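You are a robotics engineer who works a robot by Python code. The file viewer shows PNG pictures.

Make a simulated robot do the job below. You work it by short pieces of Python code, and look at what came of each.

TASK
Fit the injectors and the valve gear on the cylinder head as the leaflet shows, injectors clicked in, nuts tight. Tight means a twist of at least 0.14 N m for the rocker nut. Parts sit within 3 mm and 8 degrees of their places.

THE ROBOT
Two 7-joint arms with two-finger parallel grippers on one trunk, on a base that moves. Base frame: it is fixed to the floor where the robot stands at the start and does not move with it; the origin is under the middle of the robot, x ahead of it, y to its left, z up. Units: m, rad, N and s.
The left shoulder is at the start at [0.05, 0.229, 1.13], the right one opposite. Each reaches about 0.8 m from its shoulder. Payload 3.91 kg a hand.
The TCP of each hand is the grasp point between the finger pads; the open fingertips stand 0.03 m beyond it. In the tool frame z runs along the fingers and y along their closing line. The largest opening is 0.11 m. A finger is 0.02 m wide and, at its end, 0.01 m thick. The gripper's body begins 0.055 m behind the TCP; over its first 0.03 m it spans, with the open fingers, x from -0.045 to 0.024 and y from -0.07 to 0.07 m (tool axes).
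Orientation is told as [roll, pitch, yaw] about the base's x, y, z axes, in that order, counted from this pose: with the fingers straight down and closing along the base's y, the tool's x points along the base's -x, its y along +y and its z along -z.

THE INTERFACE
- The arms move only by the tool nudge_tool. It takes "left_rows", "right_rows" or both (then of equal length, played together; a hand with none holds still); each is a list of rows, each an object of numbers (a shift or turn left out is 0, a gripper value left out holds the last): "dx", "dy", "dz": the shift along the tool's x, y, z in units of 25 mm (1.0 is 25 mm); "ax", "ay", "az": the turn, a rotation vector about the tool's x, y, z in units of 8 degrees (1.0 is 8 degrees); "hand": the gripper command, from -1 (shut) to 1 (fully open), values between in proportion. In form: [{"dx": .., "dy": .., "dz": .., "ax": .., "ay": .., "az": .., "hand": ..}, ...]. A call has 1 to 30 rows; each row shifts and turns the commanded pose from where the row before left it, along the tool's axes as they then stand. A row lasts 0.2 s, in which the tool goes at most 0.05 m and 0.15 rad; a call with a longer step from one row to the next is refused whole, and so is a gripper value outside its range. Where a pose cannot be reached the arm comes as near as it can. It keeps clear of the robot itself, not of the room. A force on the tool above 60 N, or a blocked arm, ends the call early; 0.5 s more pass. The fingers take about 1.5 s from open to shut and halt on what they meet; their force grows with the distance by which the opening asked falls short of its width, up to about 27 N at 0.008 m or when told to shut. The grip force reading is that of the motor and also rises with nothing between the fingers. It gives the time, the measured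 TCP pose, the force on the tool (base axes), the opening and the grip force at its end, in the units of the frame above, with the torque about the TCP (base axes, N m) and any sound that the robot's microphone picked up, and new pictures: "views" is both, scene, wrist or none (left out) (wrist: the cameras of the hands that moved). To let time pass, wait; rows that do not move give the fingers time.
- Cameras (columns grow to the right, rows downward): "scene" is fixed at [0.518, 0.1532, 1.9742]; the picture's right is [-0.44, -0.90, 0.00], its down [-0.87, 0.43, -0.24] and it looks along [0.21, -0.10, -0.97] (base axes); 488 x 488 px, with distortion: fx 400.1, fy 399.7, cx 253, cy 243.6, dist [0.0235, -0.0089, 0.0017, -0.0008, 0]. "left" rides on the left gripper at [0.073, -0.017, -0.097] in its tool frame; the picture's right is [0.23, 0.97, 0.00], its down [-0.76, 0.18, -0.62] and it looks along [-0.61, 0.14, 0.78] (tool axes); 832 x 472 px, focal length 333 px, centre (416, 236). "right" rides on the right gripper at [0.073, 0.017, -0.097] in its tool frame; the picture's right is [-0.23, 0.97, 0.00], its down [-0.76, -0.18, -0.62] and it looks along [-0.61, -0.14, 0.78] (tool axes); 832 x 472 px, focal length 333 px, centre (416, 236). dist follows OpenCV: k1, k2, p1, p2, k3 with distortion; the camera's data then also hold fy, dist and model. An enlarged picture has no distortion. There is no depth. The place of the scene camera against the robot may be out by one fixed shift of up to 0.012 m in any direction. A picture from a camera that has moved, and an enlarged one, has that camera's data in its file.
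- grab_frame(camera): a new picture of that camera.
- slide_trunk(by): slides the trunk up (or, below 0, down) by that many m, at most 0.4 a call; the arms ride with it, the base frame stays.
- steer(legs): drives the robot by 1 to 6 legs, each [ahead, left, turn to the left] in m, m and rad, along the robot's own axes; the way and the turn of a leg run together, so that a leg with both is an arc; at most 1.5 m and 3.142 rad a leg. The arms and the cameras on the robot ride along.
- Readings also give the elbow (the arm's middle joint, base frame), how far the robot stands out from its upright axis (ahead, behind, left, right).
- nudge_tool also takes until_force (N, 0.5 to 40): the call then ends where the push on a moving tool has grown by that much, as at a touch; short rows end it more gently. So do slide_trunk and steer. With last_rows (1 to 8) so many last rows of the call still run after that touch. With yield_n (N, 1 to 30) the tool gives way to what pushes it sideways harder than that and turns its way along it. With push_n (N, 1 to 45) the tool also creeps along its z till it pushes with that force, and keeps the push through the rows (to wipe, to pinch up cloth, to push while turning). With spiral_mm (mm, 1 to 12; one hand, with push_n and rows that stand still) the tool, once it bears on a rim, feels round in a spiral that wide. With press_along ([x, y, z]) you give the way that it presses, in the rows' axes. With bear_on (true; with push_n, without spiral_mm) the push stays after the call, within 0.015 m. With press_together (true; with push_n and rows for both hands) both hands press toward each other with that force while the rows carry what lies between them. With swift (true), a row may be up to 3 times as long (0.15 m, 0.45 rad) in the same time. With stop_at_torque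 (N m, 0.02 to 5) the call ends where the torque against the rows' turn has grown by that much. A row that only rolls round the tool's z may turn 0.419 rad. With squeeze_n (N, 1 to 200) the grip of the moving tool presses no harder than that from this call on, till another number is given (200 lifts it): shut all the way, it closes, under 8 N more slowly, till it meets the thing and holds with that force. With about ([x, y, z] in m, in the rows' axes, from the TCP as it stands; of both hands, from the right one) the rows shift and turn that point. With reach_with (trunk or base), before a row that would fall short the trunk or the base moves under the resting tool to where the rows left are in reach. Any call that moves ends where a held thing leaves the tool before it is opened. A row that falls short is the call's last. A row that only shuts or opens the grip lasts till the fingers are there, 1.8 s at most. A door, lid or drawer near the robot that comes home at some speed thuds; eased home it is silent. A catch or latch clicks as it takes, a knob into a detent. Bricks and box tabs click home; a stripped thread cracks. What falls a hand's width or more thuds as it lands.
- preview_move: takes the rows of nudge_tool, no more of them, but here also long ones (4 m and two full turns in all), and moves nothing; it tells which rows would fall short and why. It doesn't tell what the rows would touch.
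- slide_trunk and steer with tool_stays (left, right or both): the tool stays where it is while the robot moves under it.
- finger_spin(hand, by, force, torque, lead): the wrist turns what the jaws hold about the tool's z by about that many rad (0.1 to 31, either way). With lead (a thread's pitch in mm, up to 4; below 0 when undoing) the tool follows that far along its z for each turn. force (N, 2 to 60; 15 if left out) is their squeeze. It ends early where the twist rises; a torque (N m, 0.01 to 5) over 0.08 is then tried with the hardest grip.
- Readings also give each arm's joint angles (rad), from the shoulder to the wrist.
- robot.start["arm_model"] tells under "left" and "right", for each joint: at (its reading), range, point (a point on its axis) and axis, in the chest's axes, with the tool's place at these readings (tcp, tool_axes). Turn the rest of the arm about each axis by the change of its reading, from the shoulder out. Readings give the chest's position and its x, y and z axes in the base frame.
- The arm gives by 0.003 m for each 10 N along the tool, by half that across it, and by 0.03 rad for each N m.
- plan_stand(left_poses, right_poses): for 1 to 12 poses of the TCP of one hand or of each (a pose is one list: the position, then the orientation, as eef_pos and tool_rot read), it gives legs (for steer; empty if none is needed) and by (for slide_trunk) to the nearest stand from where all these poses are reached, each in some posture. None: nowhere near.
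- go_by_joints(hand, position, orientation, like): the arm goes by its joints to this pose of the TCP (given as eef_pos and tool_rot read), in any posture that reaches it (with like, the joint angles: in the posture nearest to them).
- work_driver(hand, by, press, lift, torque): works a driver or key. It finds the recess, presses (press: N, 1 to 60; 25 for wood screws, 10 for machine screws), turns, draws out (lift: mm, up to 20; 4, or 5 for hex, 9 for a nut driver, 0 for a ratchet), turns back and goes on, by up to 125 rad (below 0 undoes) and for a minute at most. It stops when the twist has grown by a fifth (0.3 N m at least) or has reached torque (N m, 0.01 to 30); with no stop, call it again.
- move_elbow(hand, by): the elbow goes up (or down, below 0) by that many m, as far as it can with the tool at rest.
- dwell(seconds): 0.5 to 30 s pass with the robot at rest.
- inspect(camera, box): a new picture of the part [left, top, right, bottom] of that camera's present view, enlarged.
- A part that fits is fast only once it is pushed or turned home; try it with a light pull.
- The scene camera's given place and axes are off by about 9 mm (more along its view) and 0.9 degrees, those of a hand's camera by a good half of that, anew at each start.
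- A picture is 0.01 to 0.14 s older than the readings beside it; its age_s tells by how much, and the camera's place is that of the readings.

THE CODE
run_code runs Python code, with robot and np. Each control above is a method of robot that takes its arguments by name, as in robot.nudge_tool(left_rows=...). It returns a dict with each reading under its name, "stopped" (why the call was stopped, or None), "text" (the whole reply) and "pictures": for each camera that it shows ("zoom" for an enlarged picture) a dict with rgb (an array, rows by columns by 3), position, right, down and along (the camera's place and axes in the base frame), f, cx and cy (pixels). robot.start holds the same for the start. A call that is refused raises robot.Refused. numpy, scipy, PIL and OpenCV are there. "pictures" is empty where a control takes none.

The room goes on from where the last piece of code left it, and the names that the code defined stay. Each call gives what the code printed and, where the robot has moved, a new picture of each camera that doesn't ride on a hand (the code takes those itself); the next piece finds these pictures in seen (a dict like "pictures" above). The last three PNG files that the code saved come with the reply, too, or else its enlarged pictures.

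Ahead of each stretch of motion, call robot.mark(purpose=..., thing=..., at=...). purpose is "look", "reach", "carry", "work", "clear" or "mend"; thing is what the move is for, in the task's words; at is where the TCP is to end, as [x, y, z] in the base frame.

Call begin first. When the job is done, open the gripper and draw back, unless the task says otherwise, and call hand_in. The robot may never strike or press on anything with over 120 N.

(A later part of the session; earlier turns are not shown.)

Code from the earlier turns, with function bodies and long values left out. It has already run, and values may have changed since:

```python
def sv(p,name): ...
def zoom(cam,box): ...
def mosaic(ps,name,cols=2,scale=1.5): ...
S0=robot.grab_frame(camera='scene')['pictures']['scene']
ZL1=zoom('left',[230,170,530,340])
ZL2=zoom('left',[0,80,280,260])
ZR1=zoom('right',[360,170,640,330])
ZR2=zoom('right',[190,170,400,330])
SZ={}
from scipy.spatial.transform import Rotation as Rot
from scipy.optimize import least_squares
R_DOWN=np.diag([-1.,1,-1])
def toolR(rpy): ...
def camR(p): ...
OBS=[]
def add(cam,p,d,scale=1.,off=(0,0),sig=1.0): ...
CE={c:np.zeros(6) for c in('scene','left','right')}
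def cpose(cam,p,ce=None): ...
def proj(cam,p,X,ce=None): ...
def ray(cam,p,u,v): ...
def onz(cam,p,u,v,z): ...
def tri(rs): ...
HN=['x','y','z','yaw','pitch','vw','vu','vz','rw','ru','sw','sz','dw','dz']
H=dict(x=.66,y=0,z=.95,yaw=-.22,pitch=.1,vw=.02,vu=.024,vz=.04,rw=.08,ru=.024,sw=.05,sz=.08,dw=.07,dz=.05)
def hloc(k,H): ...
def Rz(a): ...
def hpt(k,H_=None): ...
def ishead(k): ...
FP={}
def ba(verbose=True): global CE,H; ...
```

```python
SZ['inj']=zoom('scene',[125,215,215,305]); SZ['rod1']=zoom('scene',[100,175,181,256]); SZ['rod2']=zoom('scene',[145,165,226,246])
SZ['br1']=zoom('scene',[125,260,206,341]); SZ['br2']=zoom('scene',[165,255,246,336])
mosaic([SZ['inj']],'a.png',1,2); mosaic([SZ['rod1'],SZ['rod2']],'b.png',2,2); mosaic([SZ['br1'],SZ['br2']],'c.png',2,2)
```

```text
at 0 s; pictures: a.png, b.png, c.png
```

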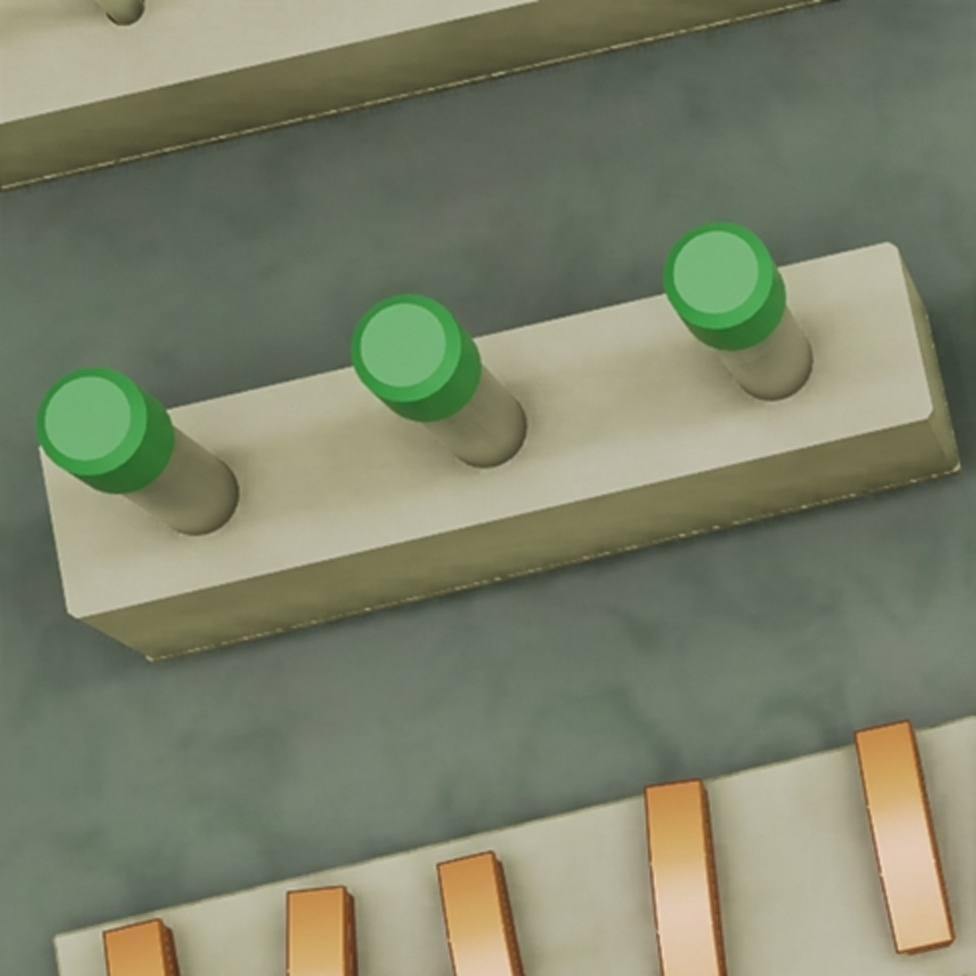

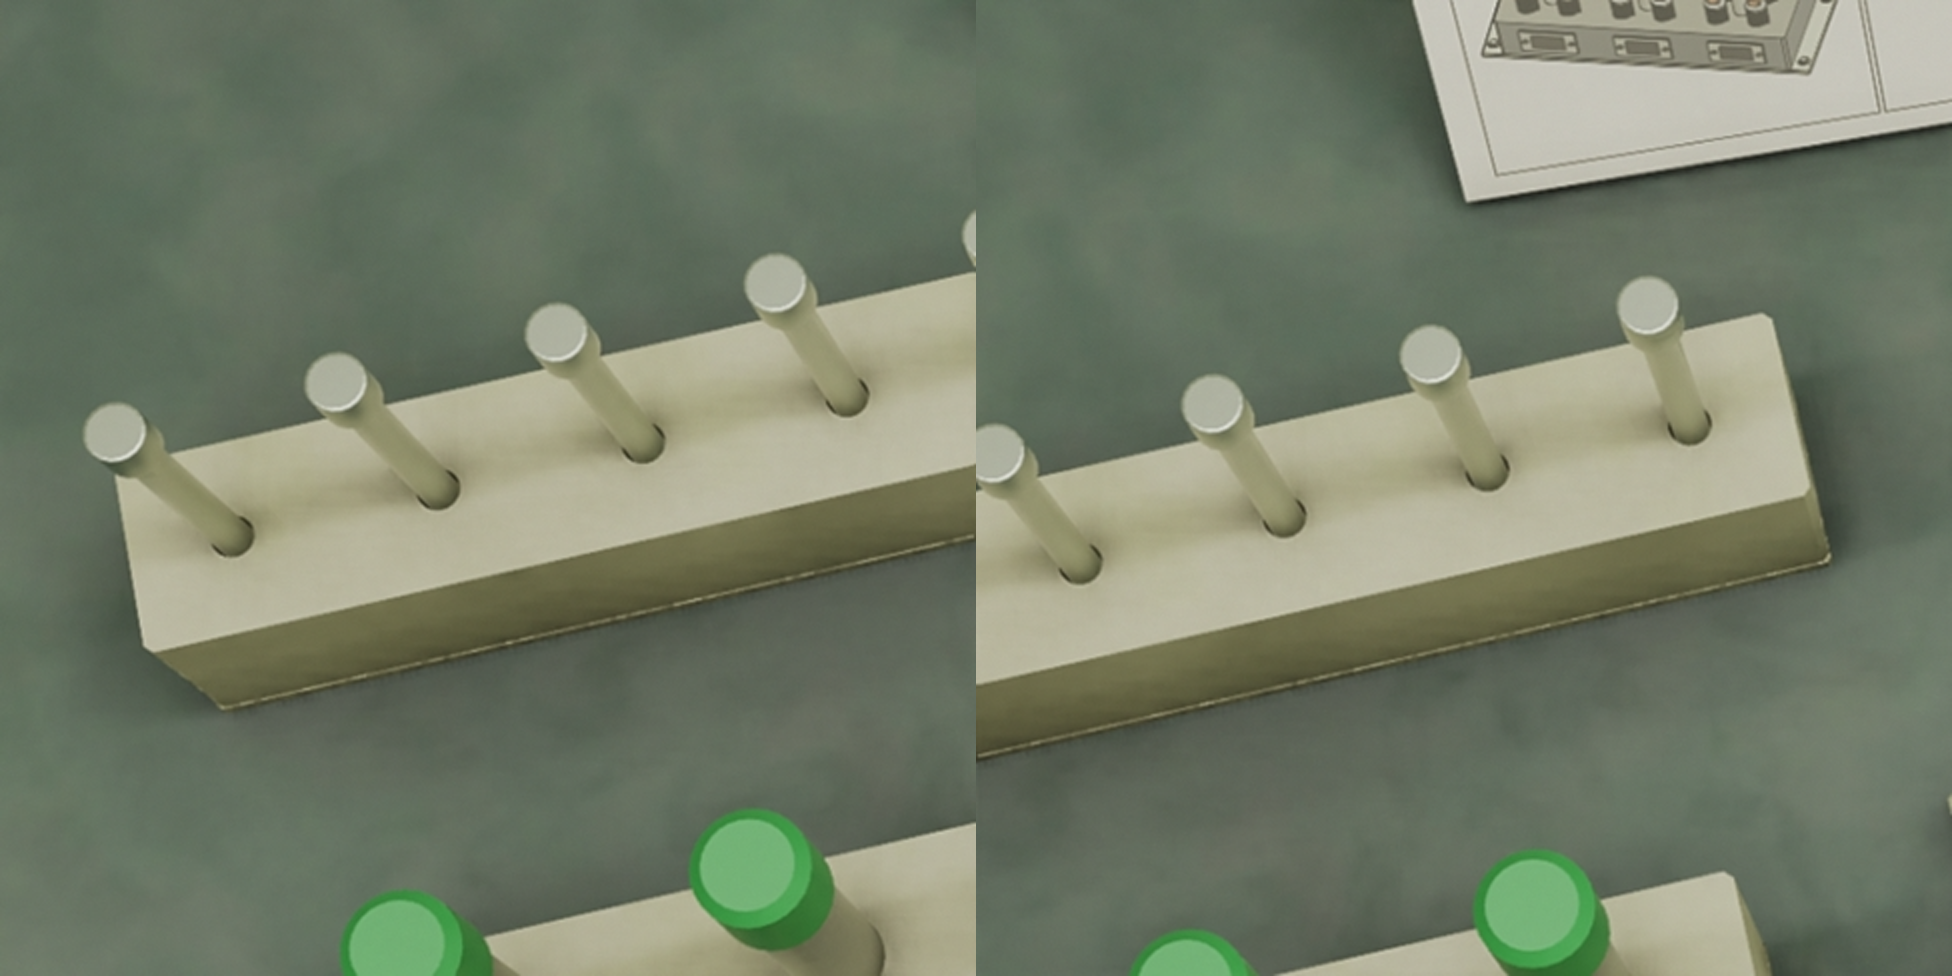

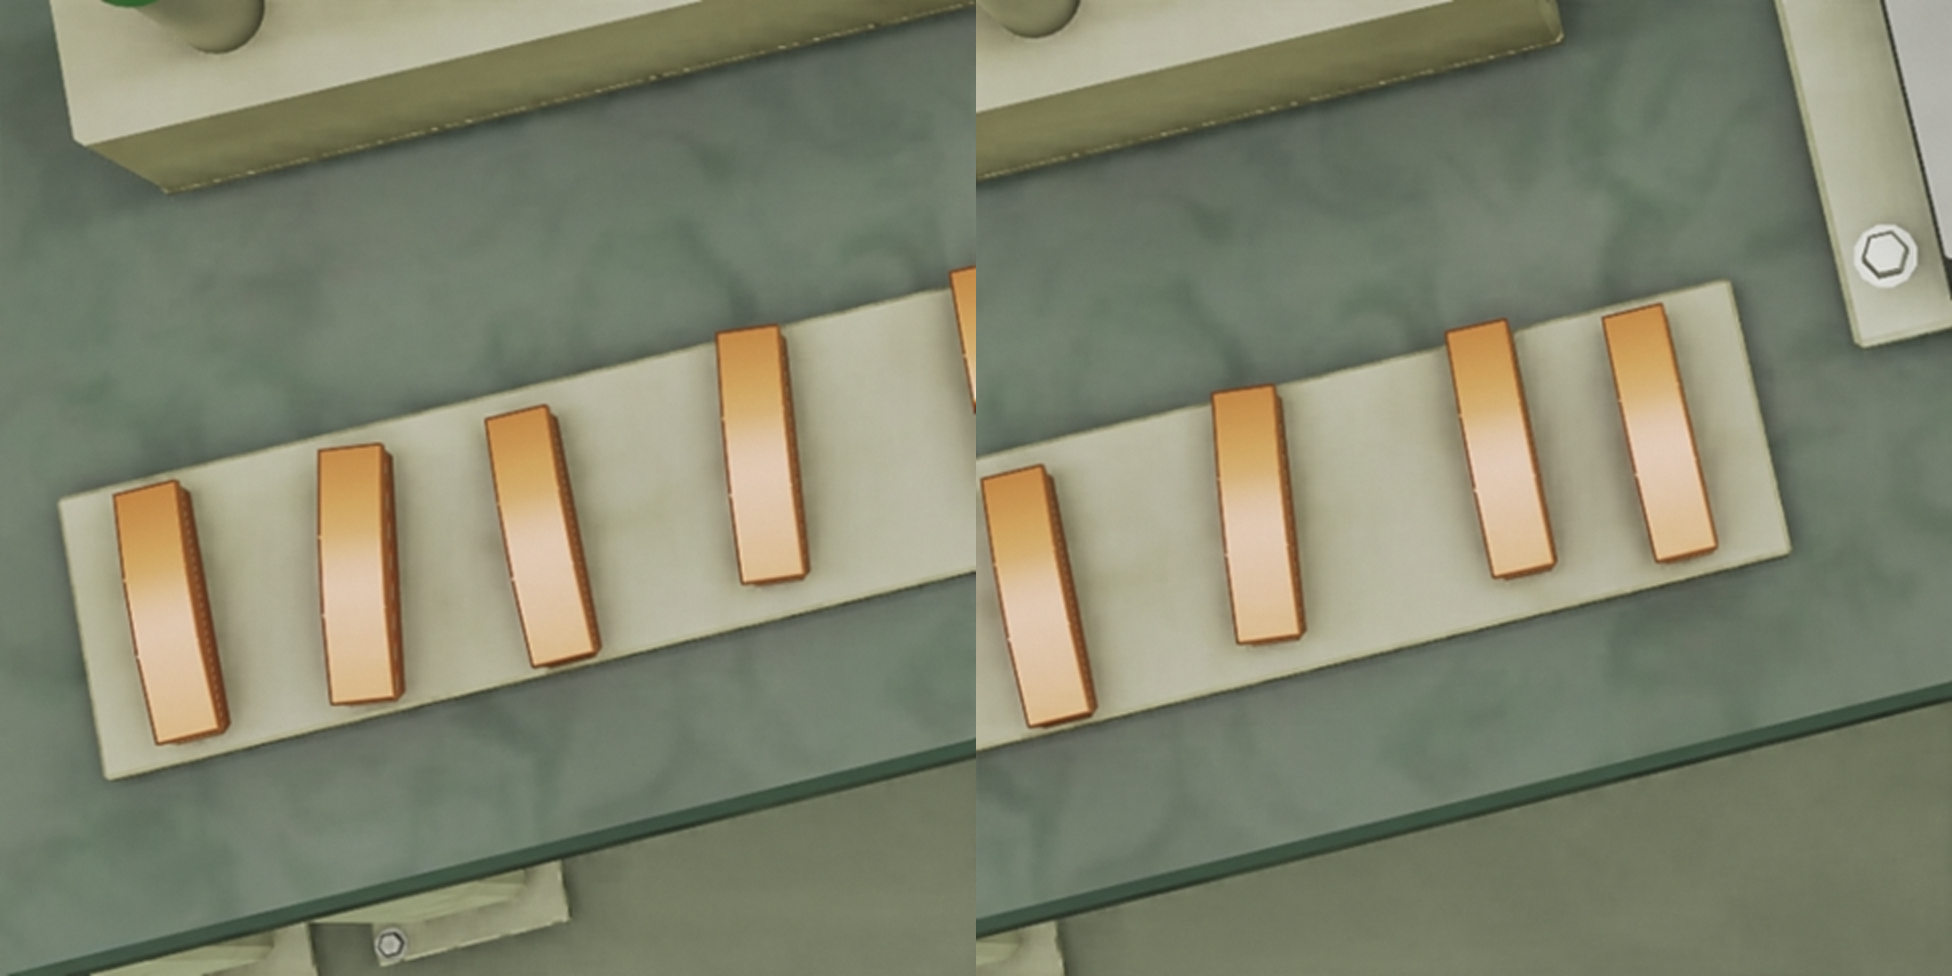

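```python
add('scene',SZ['inj'],dict(Jb1=(197,493),Jb2=(486,425),Jb3=(772,358),Jt1=(87,418),Jt2=(403,344),Jt3=(716,272)),2,sig=.8)
add('left',ZL1,dict(Jb3=(624,528),Jb2=(775,575),Jb1=(918,619)),1.5,sig=2)
add('scene',SZ['br1'],dict(pBL=(59,499),pFL=(106,779)),2); add('scene',SZ['br2'],dict(pBR=(1730,281),pFR=(1790,553)),2,(976,0))
add('left',ZL1,dict(pFR=(636,119),pBR=(580,238),pFL=(1207,343),pBL=(1127,438)),1.5)
add('scene',SZ['rod1'],dict(Pt1=(115,432),Pt2=(336,382),Pt3=(556,332),Pt4=(775,283),Pb1=(232,536),Pb2=(438,489),Pb3=(643,442),Pb4=(847,396)),2,sig=.8)
add('scene',SZ['rod2'],dict(Pt5=(1431,354),Pt6=(1648,305),Pb5=(1487,470),Pb6=(1690,425)),2,(976,0),sig=.8)
ba(); 
def hf(X): return Rz(-H['yaw'])@(np.asarray(X)-[H['x'],H['y'],H['z']])
for k,v in FP.items(): print(k,v,hf(v))
def ob(k,cam='scene'): return [o for o in OBS if o[2]==k and o[0]==cam][0]
def height(k,xy):
    o=ob(k); c,d=ray(o[0],o[1],o[3],o[4]); t=(np.asarray(xy)[:2]-c[:2])@d[:2]/(d[:2]@d[:2]); return c+t*d
for n in '123': print('Jt',height('Jt'+n,FP['Jb'+n]))
zt=FP['pFR'][2]
b=onz('scene',SZ['rod1'],225/2,709/2,zt-.003); c,d=ray('scene',SZ['rod1'],155/2,652/2); t=(b[:2]-c[:2])@d[:2]/(d[:2]@d[:2]); zr=(c+t*d)[2]; print('rod rack top',zr)
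for n in '123456':
    o=ob('Pb'+n); X=onz('scene',o[1],o[3],o[4],zr); print(n,X,hf(X),height('Pt'+n,X))
print('edge',hf(onz('scene',SZ['br1'],0,922/2,zt)),hf(onz('scene',SZ['br2'],488,684/2,zt)))
print('wheel',onz('scene',S0,355,405,.1),onz('scene',S0,375,388,.3))
print('legs',hf(onz('scene',S0,150,341,0)),hf(onz('scene',S0,420,276,0)))
for k,(u,v) in dict(rk1=(390,189),rk2=(417,167),rk3=(451,166)).items(): print(k,hf(onz('scene',S0,u,v,zt+.05)))
for k,(u,v) in dict(n1=(410,245),n2=(422,239),n3=(439,233)).items(): print(k,hf(onz('scene',S0,u,v,zt+.02)))
print('leaflet',hf(onz('scene',S0,186,181,zt)),hf(onz('scene',S0,319,160,zt)))
```

```text
{'x': (np.float64(0.6897), np.float64(0.0053)), 'y': (np.float64(-0.0969), np.float64(0.0031)), 'z': (np.float64(0.8659), np.float64(0.0067)), 'yaw': (np.float64(-0.2133), np.float64(0.0036)), 'pitch': (np.float64(0.1208), np.float64(0.0016)), 'vw': (np.float64(0.0222), np.float64(0.0003)), 'vu': (np.float64(0.0262), np.float64(0.0004)), 'vz': (np.float64(0.0526), np.float64(0.0008)), 'rw': (np.float64(0.0908), np.float64(0.0013)), 'ru': (np.float64(0.0262), np.float64(0.0004)), 'sw': (np.float64(0.0521), np.float64(0.0007)), 'sz': (np.float64(0.0974), np.float64(0.0014)), 'dw': (np.float64(0.0723), np.float64(0.001)), 'dz': (np.float64(0.0545), np.float64(0.0011))}
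{'scene': array([ 0.0034,  0.0012,  0.0149, -0.0032, -0.0037, -0.0053]), 'left': array([ 0.0067, -0.0019, -0.0036,  0.006 , -0.0051,  0.0005]), 'right': array([-0.0023,  0.0049,  0.0035, -0.0045,  0.0005,  0.0031])}
rms 0.4710270582213962
bBL [0.8243 0.0782 0.7957] [ 0.0945  0.1996 -0.0702]
bFL [0.7009 0.1048 0.7957] [-0.0318  0.1995 -0.0702]
Jb1 [0.8481 0.3329 0.863 ] [ 0.0639  0.4536 -0.0029]
Jb2 [0.8322 0.2588 0.863 ] [ 0.064   0.3778 -0.0029]
Jb3 [0.8163 0.185  0.8628] [ 0.0641  0.3023 -0.0031]
pBL [0.774  0.4248 0.7919] [-0.028   0.5277 -0.0739]
pBR [0.7118 0.1419 0.793 ] [-0.0289  0.238  -0.0729]
pFL [0.7081 0.4395 0.7897] [-0.0955  0.5281 -0.0761]
pFR [0.6459 0.1563 0.7921] [-0.0964  0.2382 -0.0737]
Jt [0.8477 0.3336 0.9578]
Jt [0.832  0.2594 0.9572]
Jt [0.8163 0.1855 0.9555]
rod rack top 0.8412548992897544
1 [0.9982 0.3531 0.8413] [ 0.2063  0.5051 -0.0246] [0.9981 0.3533 0.9218]
2 [0.9875 0.3037 0.8413] [ 0.2063  0.4545 -0.0246] [0.9874 0.3039 0.9218]
3 [0.9769 0.2542 0.8413] [ 0.2064  0.4039 -0.0246] [0.9768 0.2544 0.9217]
4 [0.9661 0.2049 0.8413] [ 0.2063  0.3534 -0.0246] [0.9661 0.2051 0.9215]
5 [0.9554 0.1554 0.8413] [ 0.2063  0.3028 -0.0246] [0.9554 0.1553 0.9212]
6 [0.9443 0.1059 0.8413] [ 0.206   0.252  -0.0246] [0.9443 0.1058 0.9219]
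edge [-0.1227  0.5573 -0.0737] [-0.1359  0.2076 -0.0737]
wheel [ 0.0809 -0.1278  0.1   ] [ 0.1486 -0.1992  0.3   ]
legs [-0.1063  0.6862 -0.8659] [-0.1114 -0.6651 -0.8659]
rk1 [ 0.1105 -0.2909 -0.0237]
rk2 [ 0.1585 -0.3918 -0.0237]
rk3 [ 0.1375 -0.4922 -0.0237]
n1 [-0.0617 -0.3065 -0.0537]
n2 [-0.0527 -0.3469 -0.0537]
n3 [-0.0471 -0.4019 -0.0537]
leaflet [ 0.3002  0.2969 -0.0737] [ 0.2709 -0.1256 -0.0737]
at 0 s; pictures: none, as the robot has not moved
```

```python
z=zoom('scene',[300,330,488,488]); mosaic([z],'a.png',1,2)
def W(w,u,z): return np.array([H['x'],H['y'],H['z']])+Rz(H['yaw'])@np.array([w,u,z])
Y=H['yaw']
lp=[list(W(.206,.505,.07))+[0,0,Y],list(W(.206,.505,.16))+[0,0,Y],list(W(.091,-.147,.07))+[0,0,Y],list(W(.091,-.147,.16))+[0,0,Y],list(W(-.06,.51,-.04))+[0,0,Y],list(W(0,-.147,.08))+[0,0,Y],list(W(0,-.12,.2))+[0,0,Y],list(W(.064,.45,.2))+[0,0,Y]]
rp=[list(W(.1375,-.492,0))+[0,0,Y+1.57],list(W(.052,.12,.18))+[0,0,Y+1.57],list(W(-.06,-.3,-.04))+[0,0,Y],list(W(.052,.12,.12))+[0,0,Y]]
f=lambda P:[[float(x) for x in p] for p in P]
print(robot.plan_stand(left_poses=f(lp))['text'])
print(robot.plan_stand(right_poses=f(rp))['text'])
print(robot.plan_stand(left_poses=f(lp),right_poses=f(rp))['text'])
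```

```text
legs: [[0.375, 0.075, 0.0], [0.0, 0.0, -1.047]]
by: -0.1
legs: [[0.375, 0.0, 0.0]]
by: 0.0
legs: None
by: None
at 0 s; pictures: scene, a.png
```

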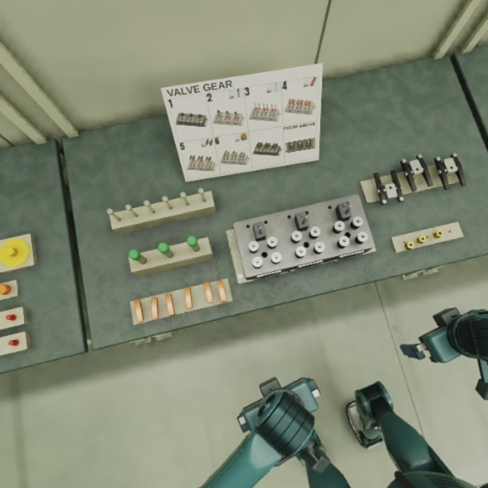

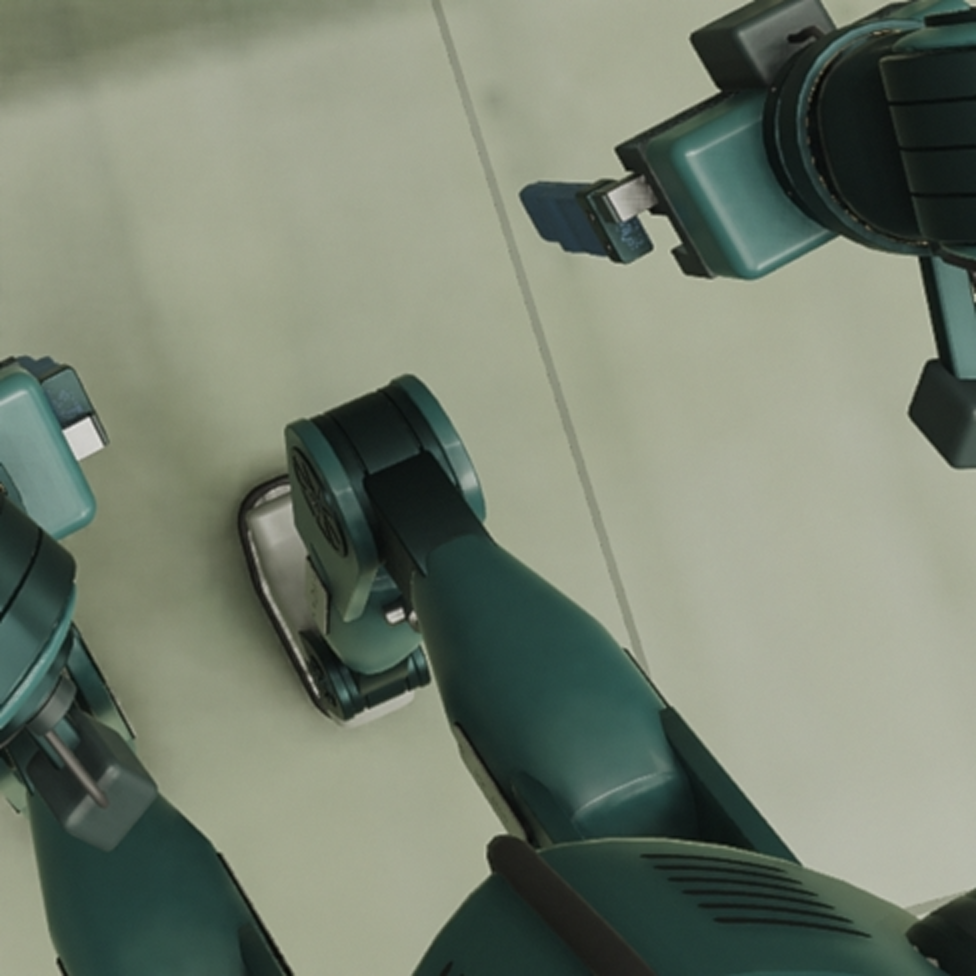

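```python
AM=robot.start['arm_model']
def fk(hand,q,full=False):
    m=AM[hand]; R=np.eye(3); t=np.zeros(3); pts=[]
    for i in range(7):
        a=np.array(m['axis'][i]); a=a/np.linalg.norm(a); p=np.array(m['point'][i]); pts.append(R@p+t)
        Ri=Rot.from_rotvec(a*(q[i]-m['at'][i])).as_matrix()
        t=R@(p-Ri@p)+t; R=R@Ri
    P=R@np.array(m['tcp'])+t; Rt=R@np.array(m['tool_axes']).T
    return (P,Rt,pts) if full else (P,Rt)
def ik(hand,P,R,q0=None,w=.002):
    m=AM[hand]; rg=np.array(m['range']); q0=np.clip(np.array(m['at'] if q0 is None else q0),rg[:,0]+.011,rg[:,1]-.011)
    def f(q):
        p,r=fk(hand,q); return np.r_[p-P,.2*Rot.from_matrix(r@R.T).as_rotvec(),w*(q-q0)]
    s=least_squares(f,q0,bounds=(rg[:,0]+.01,rg[:,1]-.01)); return s.x,np.linalg.norm(s.fun[:6])
sh={'left':np.array([.05,.229,0]),'right':np.array([.05,-.229,0])}
LP=[(.206,.505,.07),(.206,.505,.16),(.091,-.147,.07),(.091,-.147,.16),(-.06,.51,-.04),(-.06,.26,-.04),(0,-.147,.08),(0,-.12,.2),(.064,.45,.2),(0,.12,.1)]
RP=[(.1375,-.492,0),(.052,.12,.18),(.052,.12,.12),(-.06,-.3,-.04),(.052,-.12,.12)]
for d,u0,zc in[(.33,.03,1.13),(.35,.03,1.13),(.35,.04,1.2)]:
    print('stand',d,u0,zc)
    for hand,PP in(('left',LP),('right',RP)):
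        for p in PP:
            P=np.array([p[0]+d,p[1]-u0,p[2]+H['z']-zc]); q,e=ik(hand,P,R_DOWN)
            print(hand,p,round(np.linalg.norm(P+[0,0,.19]-sh[hand]),3),round(e,4),np.round(q,2))
```

```text
stand 0.33 0.03 1.13
left (0.206, 0.505, 0.07) 0.545 0.0096 [ 1.59  1.02 -1.62  1.13 -1.57  1.54 -2.99]
left (0.206, 0.505, 0.16) 0.551 0.0123 [ 1.75  1.   -1.58  1.1  -1.57  1.73 -2.99]
left (0.091, -0.147, 0.07) 0.55 0.0 [ 1.61 -0.32 -1.64  1.04 -1.49  1.52 -1.79]
left (0.091, -0.147, 0.16) 0.557 0.0 [ 1.78 -0.33 -1.55  0.98 -1.38  1.64 -1.81]
left (-0.06, 0.51, -0.04) 0.353 0.0001 [ 1.5   1.8  -1.91  2.04 -1.75  1.2  -2.87]
left (-0.06, 0.26, -0.04) 0.248 0.0001 [ 1.32  1.17 -1.82  2.44 -2.01  1.35 -1.82]
left (0, -0.147, 0.08) 0.493 0.0 [ 1.64 -0.28 -1.62  1.4  -1.49  1.52 -1.47]
left (0, -0.12, 0.2) 0.488 0.0 [ 1.89 -0.2  -1.47  1.43 -1.27  1.65 -1.49]
left (0.064, 0.45, 0.2) 0.413 0.0 [ 1.83  1.36 -1.46  1.79 -1.43  1.91 -2.68]
left (0, 0.12, 0.1) 0.314 0.0 [ 1.62  0.61 -1.53  2.2  -1.5   1.6  -1.55]
right (0.1375, -0.492, 0) 0.515 0.0141 [ 1.53  1.24 -1.76  1.34 -1.57  1.34 -2.99]
right (0.052, 0.12, 0.18) 0.472 0.0 [ 1.79 -0.01 -1.47  1.51 -1.36  1.68 -1.6 ]
right (0.052, 0.12, 0.12) 0.463 0.0 [ 1.67  0.   -1.53  1.56 -1.47  1.61 -1.58]
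right (-0.06, -0.3, -0.04) 0.268 0.0001 [ 1.36  1.53 -1.84  2.37 -1.93  1.25 -2.25]
right (0.052, -0.12, 0.12) 0.344 0.0 [ 1.62  0.78 -1.47  2.08 -1.47  1.67 -1.84]
stand 0.35 0.03 1.13
left (0.206, 0.505, 0.07) 0.563 0.016 [ 1.6   0.96 -1.64  1.05 -1.57  1.52 -2.99]
left (0.206, 0.505, 0.16) 0.569 0.0193 [ 1.76  0.94 -1.6   1.03 -1.57  1.7  -2.99]
left (0.091, -0.147, 0.07) 0.564 0.0 [ 1.61 -0.35 -1.65  0.93 -1.49  1.52 -1.87]
left (0.091, -0.147, 0.16) 0.57 0.0001 [ 1.78 -0.36 -1.55  0.87 -1.39  1.65 -1.9 ]
left (-0.06, 0.51, -0.04) 0.366 0.0001 [ 1.5   1.74 -1.89  1.99 -1.73  1.21 -2.86]
left (-0.06, 0.26, -0.04) 0.266 0.0001 [ 1.34  1.15 -1.8   2.37 -1.96  1.34 -1.86]
left (0, -0.147, 0.08) 0.505 0.0 [ 1.64 -0.28 -1.62  1.33 -1.49  1.52 -1.53]
left (0, -0.12, 0.2) 0.499 0.0 [ 1.87 -0.2  -1.47  1.36 -1.29  1.67 -1.55]
left (0.064, 0.45, 0.2) 0.43 0.0 [ 1.82  1.3  -1.47  1.71 -1.45  1.9  -2.7 ]
left (0, 0.12, 0.1) 0.332 0.0 [ 1.62  0.6  -1.53  2.13 -1.5   1.61 -1.62]
right (0.1375, -0.492, 0) 0.532 0.0181 [ 1.52  1.18 -1.75  1.26 -1.57  1.34 -2.99]
right (0.052, 0.12, 0.18) 0.487 0.0 [ 1.78 -0.02 -1.48  1.43 -1.37  1.69 -1.67]
right (0.052, 0.12, 0.12) 0.477 0.0 [ 1.67 -0.01 -1.54  1.48 -1.47  1.61 -1.65]
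right (-0.06, -0.3, -0.04) 0.284 0.0001 [ 1.36  1.48 -1.81  2.31 -1.9   1.25 -2.26]
right (0.052, -0.12, 0.12) 0.364 0.0 [ 1.62  0.75 -1.47  2.   -1.49  1.67 -1.89]
stand 0.35 0.04 1.2
left (0.206, 0.505, 0.07) 0.563 0.013 [ 1.47  0.92 -1.66  1.03 -1.57  1.38 -2.99]
left (0.206, 0.505, 0.16) 0.559 0.0121 [ 1.62  0.94 -1.61  1.06 -1.57  1.57 -2.99]
left (0.091, -0.147, 0.07) 0.576 0.0021 [ 1.39 -0.39 -1.58  0.84 -1.73  1.5  -1.9 ]
left (0.091, -0.147, 0.16) 0.571 0.0003 [ 1.63 -0.39 -1.6   0.86 -1.5   1.57 -1.89]
left (-0.06, 0.51, -0.04) 0.387 0.0001 [ 1.35  1.61 -1.99  1.9  -1.8   0.97 -2.77]
left (-0.06, 0.26, -0.04) 0.303 0.0001 [ 1.18  1.04 -1.86  2.24 -2.15  1.23 -1.81]
left (0, -0.147, 0.08) 0.517 0.0 [ 1.5  -0.33 -1.71  1.26 -1.6   1.44 -1.55]
left (0, -0.12, 0.2) 0.494 0.0 [ 1.74 -0.22 -1.55  1.39 -1.41  1.58 -1.53]
left (0.064, 0.45, 0.2) 0.41 0.0 [ 1.71  1.34 -1.55  1.8  -1.5   1.71 -2.67]
left (0, 0.12, 0.1) 0.338 0.0 [ 1.48  0.57 -1.62  2.1  -1.69  1.52 -1.6 ]
right (0.1375, -0.492, 0) 0.551 0.0244 [ 1.4   1.13 -1.81  1.18 -1.57  1.15 -2.99]
right (0.052, 0.12, 0.18) 0.47 0.0 [ 1.65  0.03 -1.55  1.52 -1.49  1.6  -1.65]
right (0.052, 0.12, 0.12) 0.469 0.0 [ 1.54  0.03 -1.61  1.52 -1.6   1.53 -1.64]
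right (-0.06, -0.3, -0.04) 0.322 0.0001 [ 1.22  1.4  -1.9   2.16 -2.04  1.07 -2.24]
right (0.052, -0.12, 0.12) 0.36 0.0 [ 1.5   0.79 -1.56  2.02 -1.64  1.55 -1.92]
at 0 s; pictures: none, as the robot has not moved
```

```python
tg=W(-.335,.025,0)[:2]; th=H['yaw']
V=np.array([[np.sin(th)/th,-(1-np.cos(th))/th],[(1-np.cos(th))/th,np.sin(th)/th]])
al=np.linalg.solve(V,tg); print(tg,al)
robot.mark(purpose='reach',thing='injector',at=[0.80,0.065,1.186])
r=robot.steer(legs=[[float(al[0]),float(al[1]),float(th)]]); print(r['text']); ST=r
L1=robot.grab_frame(camera='left')['pictures']['left']; R1=robot.grab_frame(camera='right')['pictures']['right']
sv(L1,'a.png'); sv(R1,'b.png')
```

```text
[ 0.3676 -0.0015] [0.3663 0.0377]
time_s: 2.7
left_eef_pos: [0.8045, 0.0652, 1.1871]
left_tool_rot: [-0.001, 0.0, -0.212]
left_contact_force: [0.8, -0.2, -0.2]
left_moment: [-0.02, 0.0, 0.0]
left_width: 0.1099
left_grasp_force: 0.0
left_joint angles: [1.991, 0.625, -1.328, 1.646, -1.157, 2.011, -1.983]
left_elbow: [0.7318, 0.3258, 1.2416]
right_eef_pos: [0.7061, -0.2435, 1.1715]
right_tool_rot: [0.0, 0.0, -0.211]
right_contact_force: [-0.9, 1.4, 0.1]
right_moment: [0.03, -0.04, -0.01]
right_width: 0.11
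right_grasp_force: 0.1
right_joint angles: [1.944, 0.702, -1.267, 1.805, -1.127, 2.011, -1.894]
right_elbow: [0.553, -0.4649, 1.2258]
trunk travel left (down, up): [-0.35, 0.153]
robot x, y, heading: [0.3668, 0.0016, -0.21]
stands out: [0.458, 0.295, 0.463, 0.482]
chest position: [0.3684, -0.0004, 1.1294]
chest axes: [[0.9777, -0.2102, -0.0002], [0.2102, 0.9777, -0.0001], [0.0003, 0.0001, 1.0]]
at 3 s; pictures: scene, a.png, b.png
```

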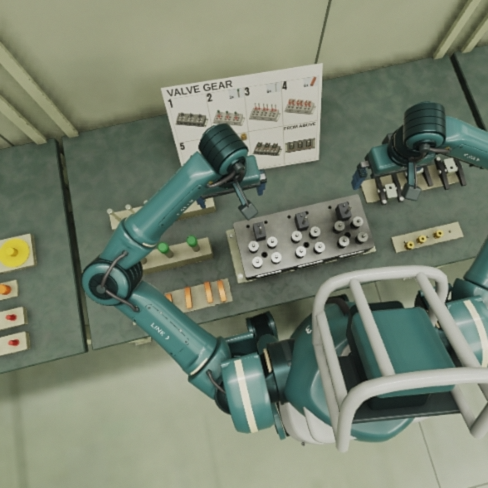

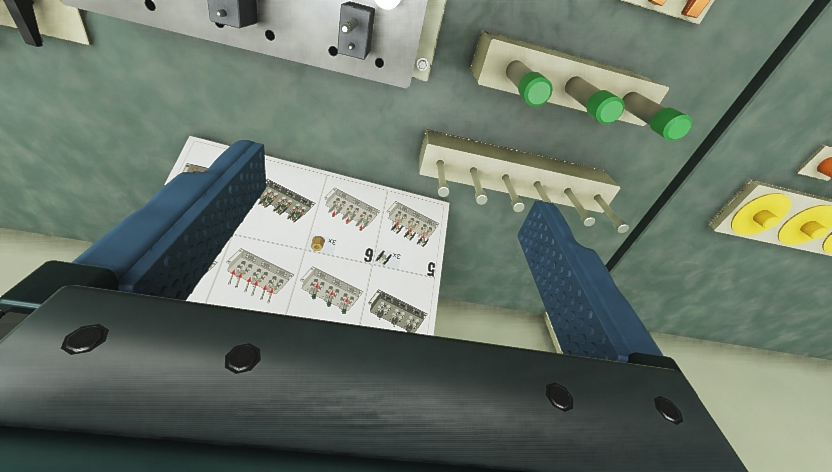

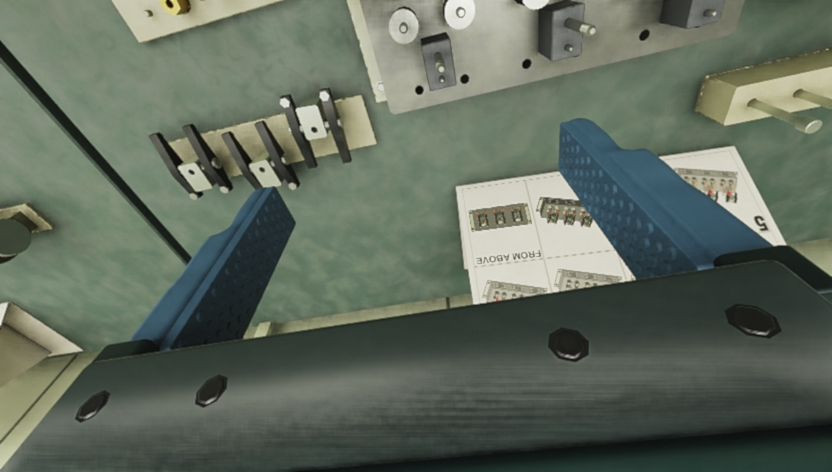

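```python
ZL3=zoom('left',[460,15,710,157]); ZL4=zoom('left',[200,0,440,136]); ZL5=zoom('left',[410,115,650,251])
ZR3=zoom('right',[370,0,610,136]); ZR4=zoom('right',[140,75,380,211]); ZR5=zoom('right',[592,0,832,136])
mosaic([ZL3,ZL4,ZL5],'a.png',1,1.25); mosaic([ZR3,ZR4,ZR5],'b.png',1,1.25)
mosaic([zoom('left',[300,170,450,280]),zoom('left',[215,215,365,325]),zoom('right',[460,190,600,270])],'c.png',1,1.25)
print(ST['left_eef_pos'],ST['left_tool_rot'],L1['position'])
```

```text
[0.8045, 0.0652, 1.1871] [-0.001, 0.0, -0.212] [0.7303 0.0633 1.2831]
at 3 s; pictures: a.png, b.png, c.png
```

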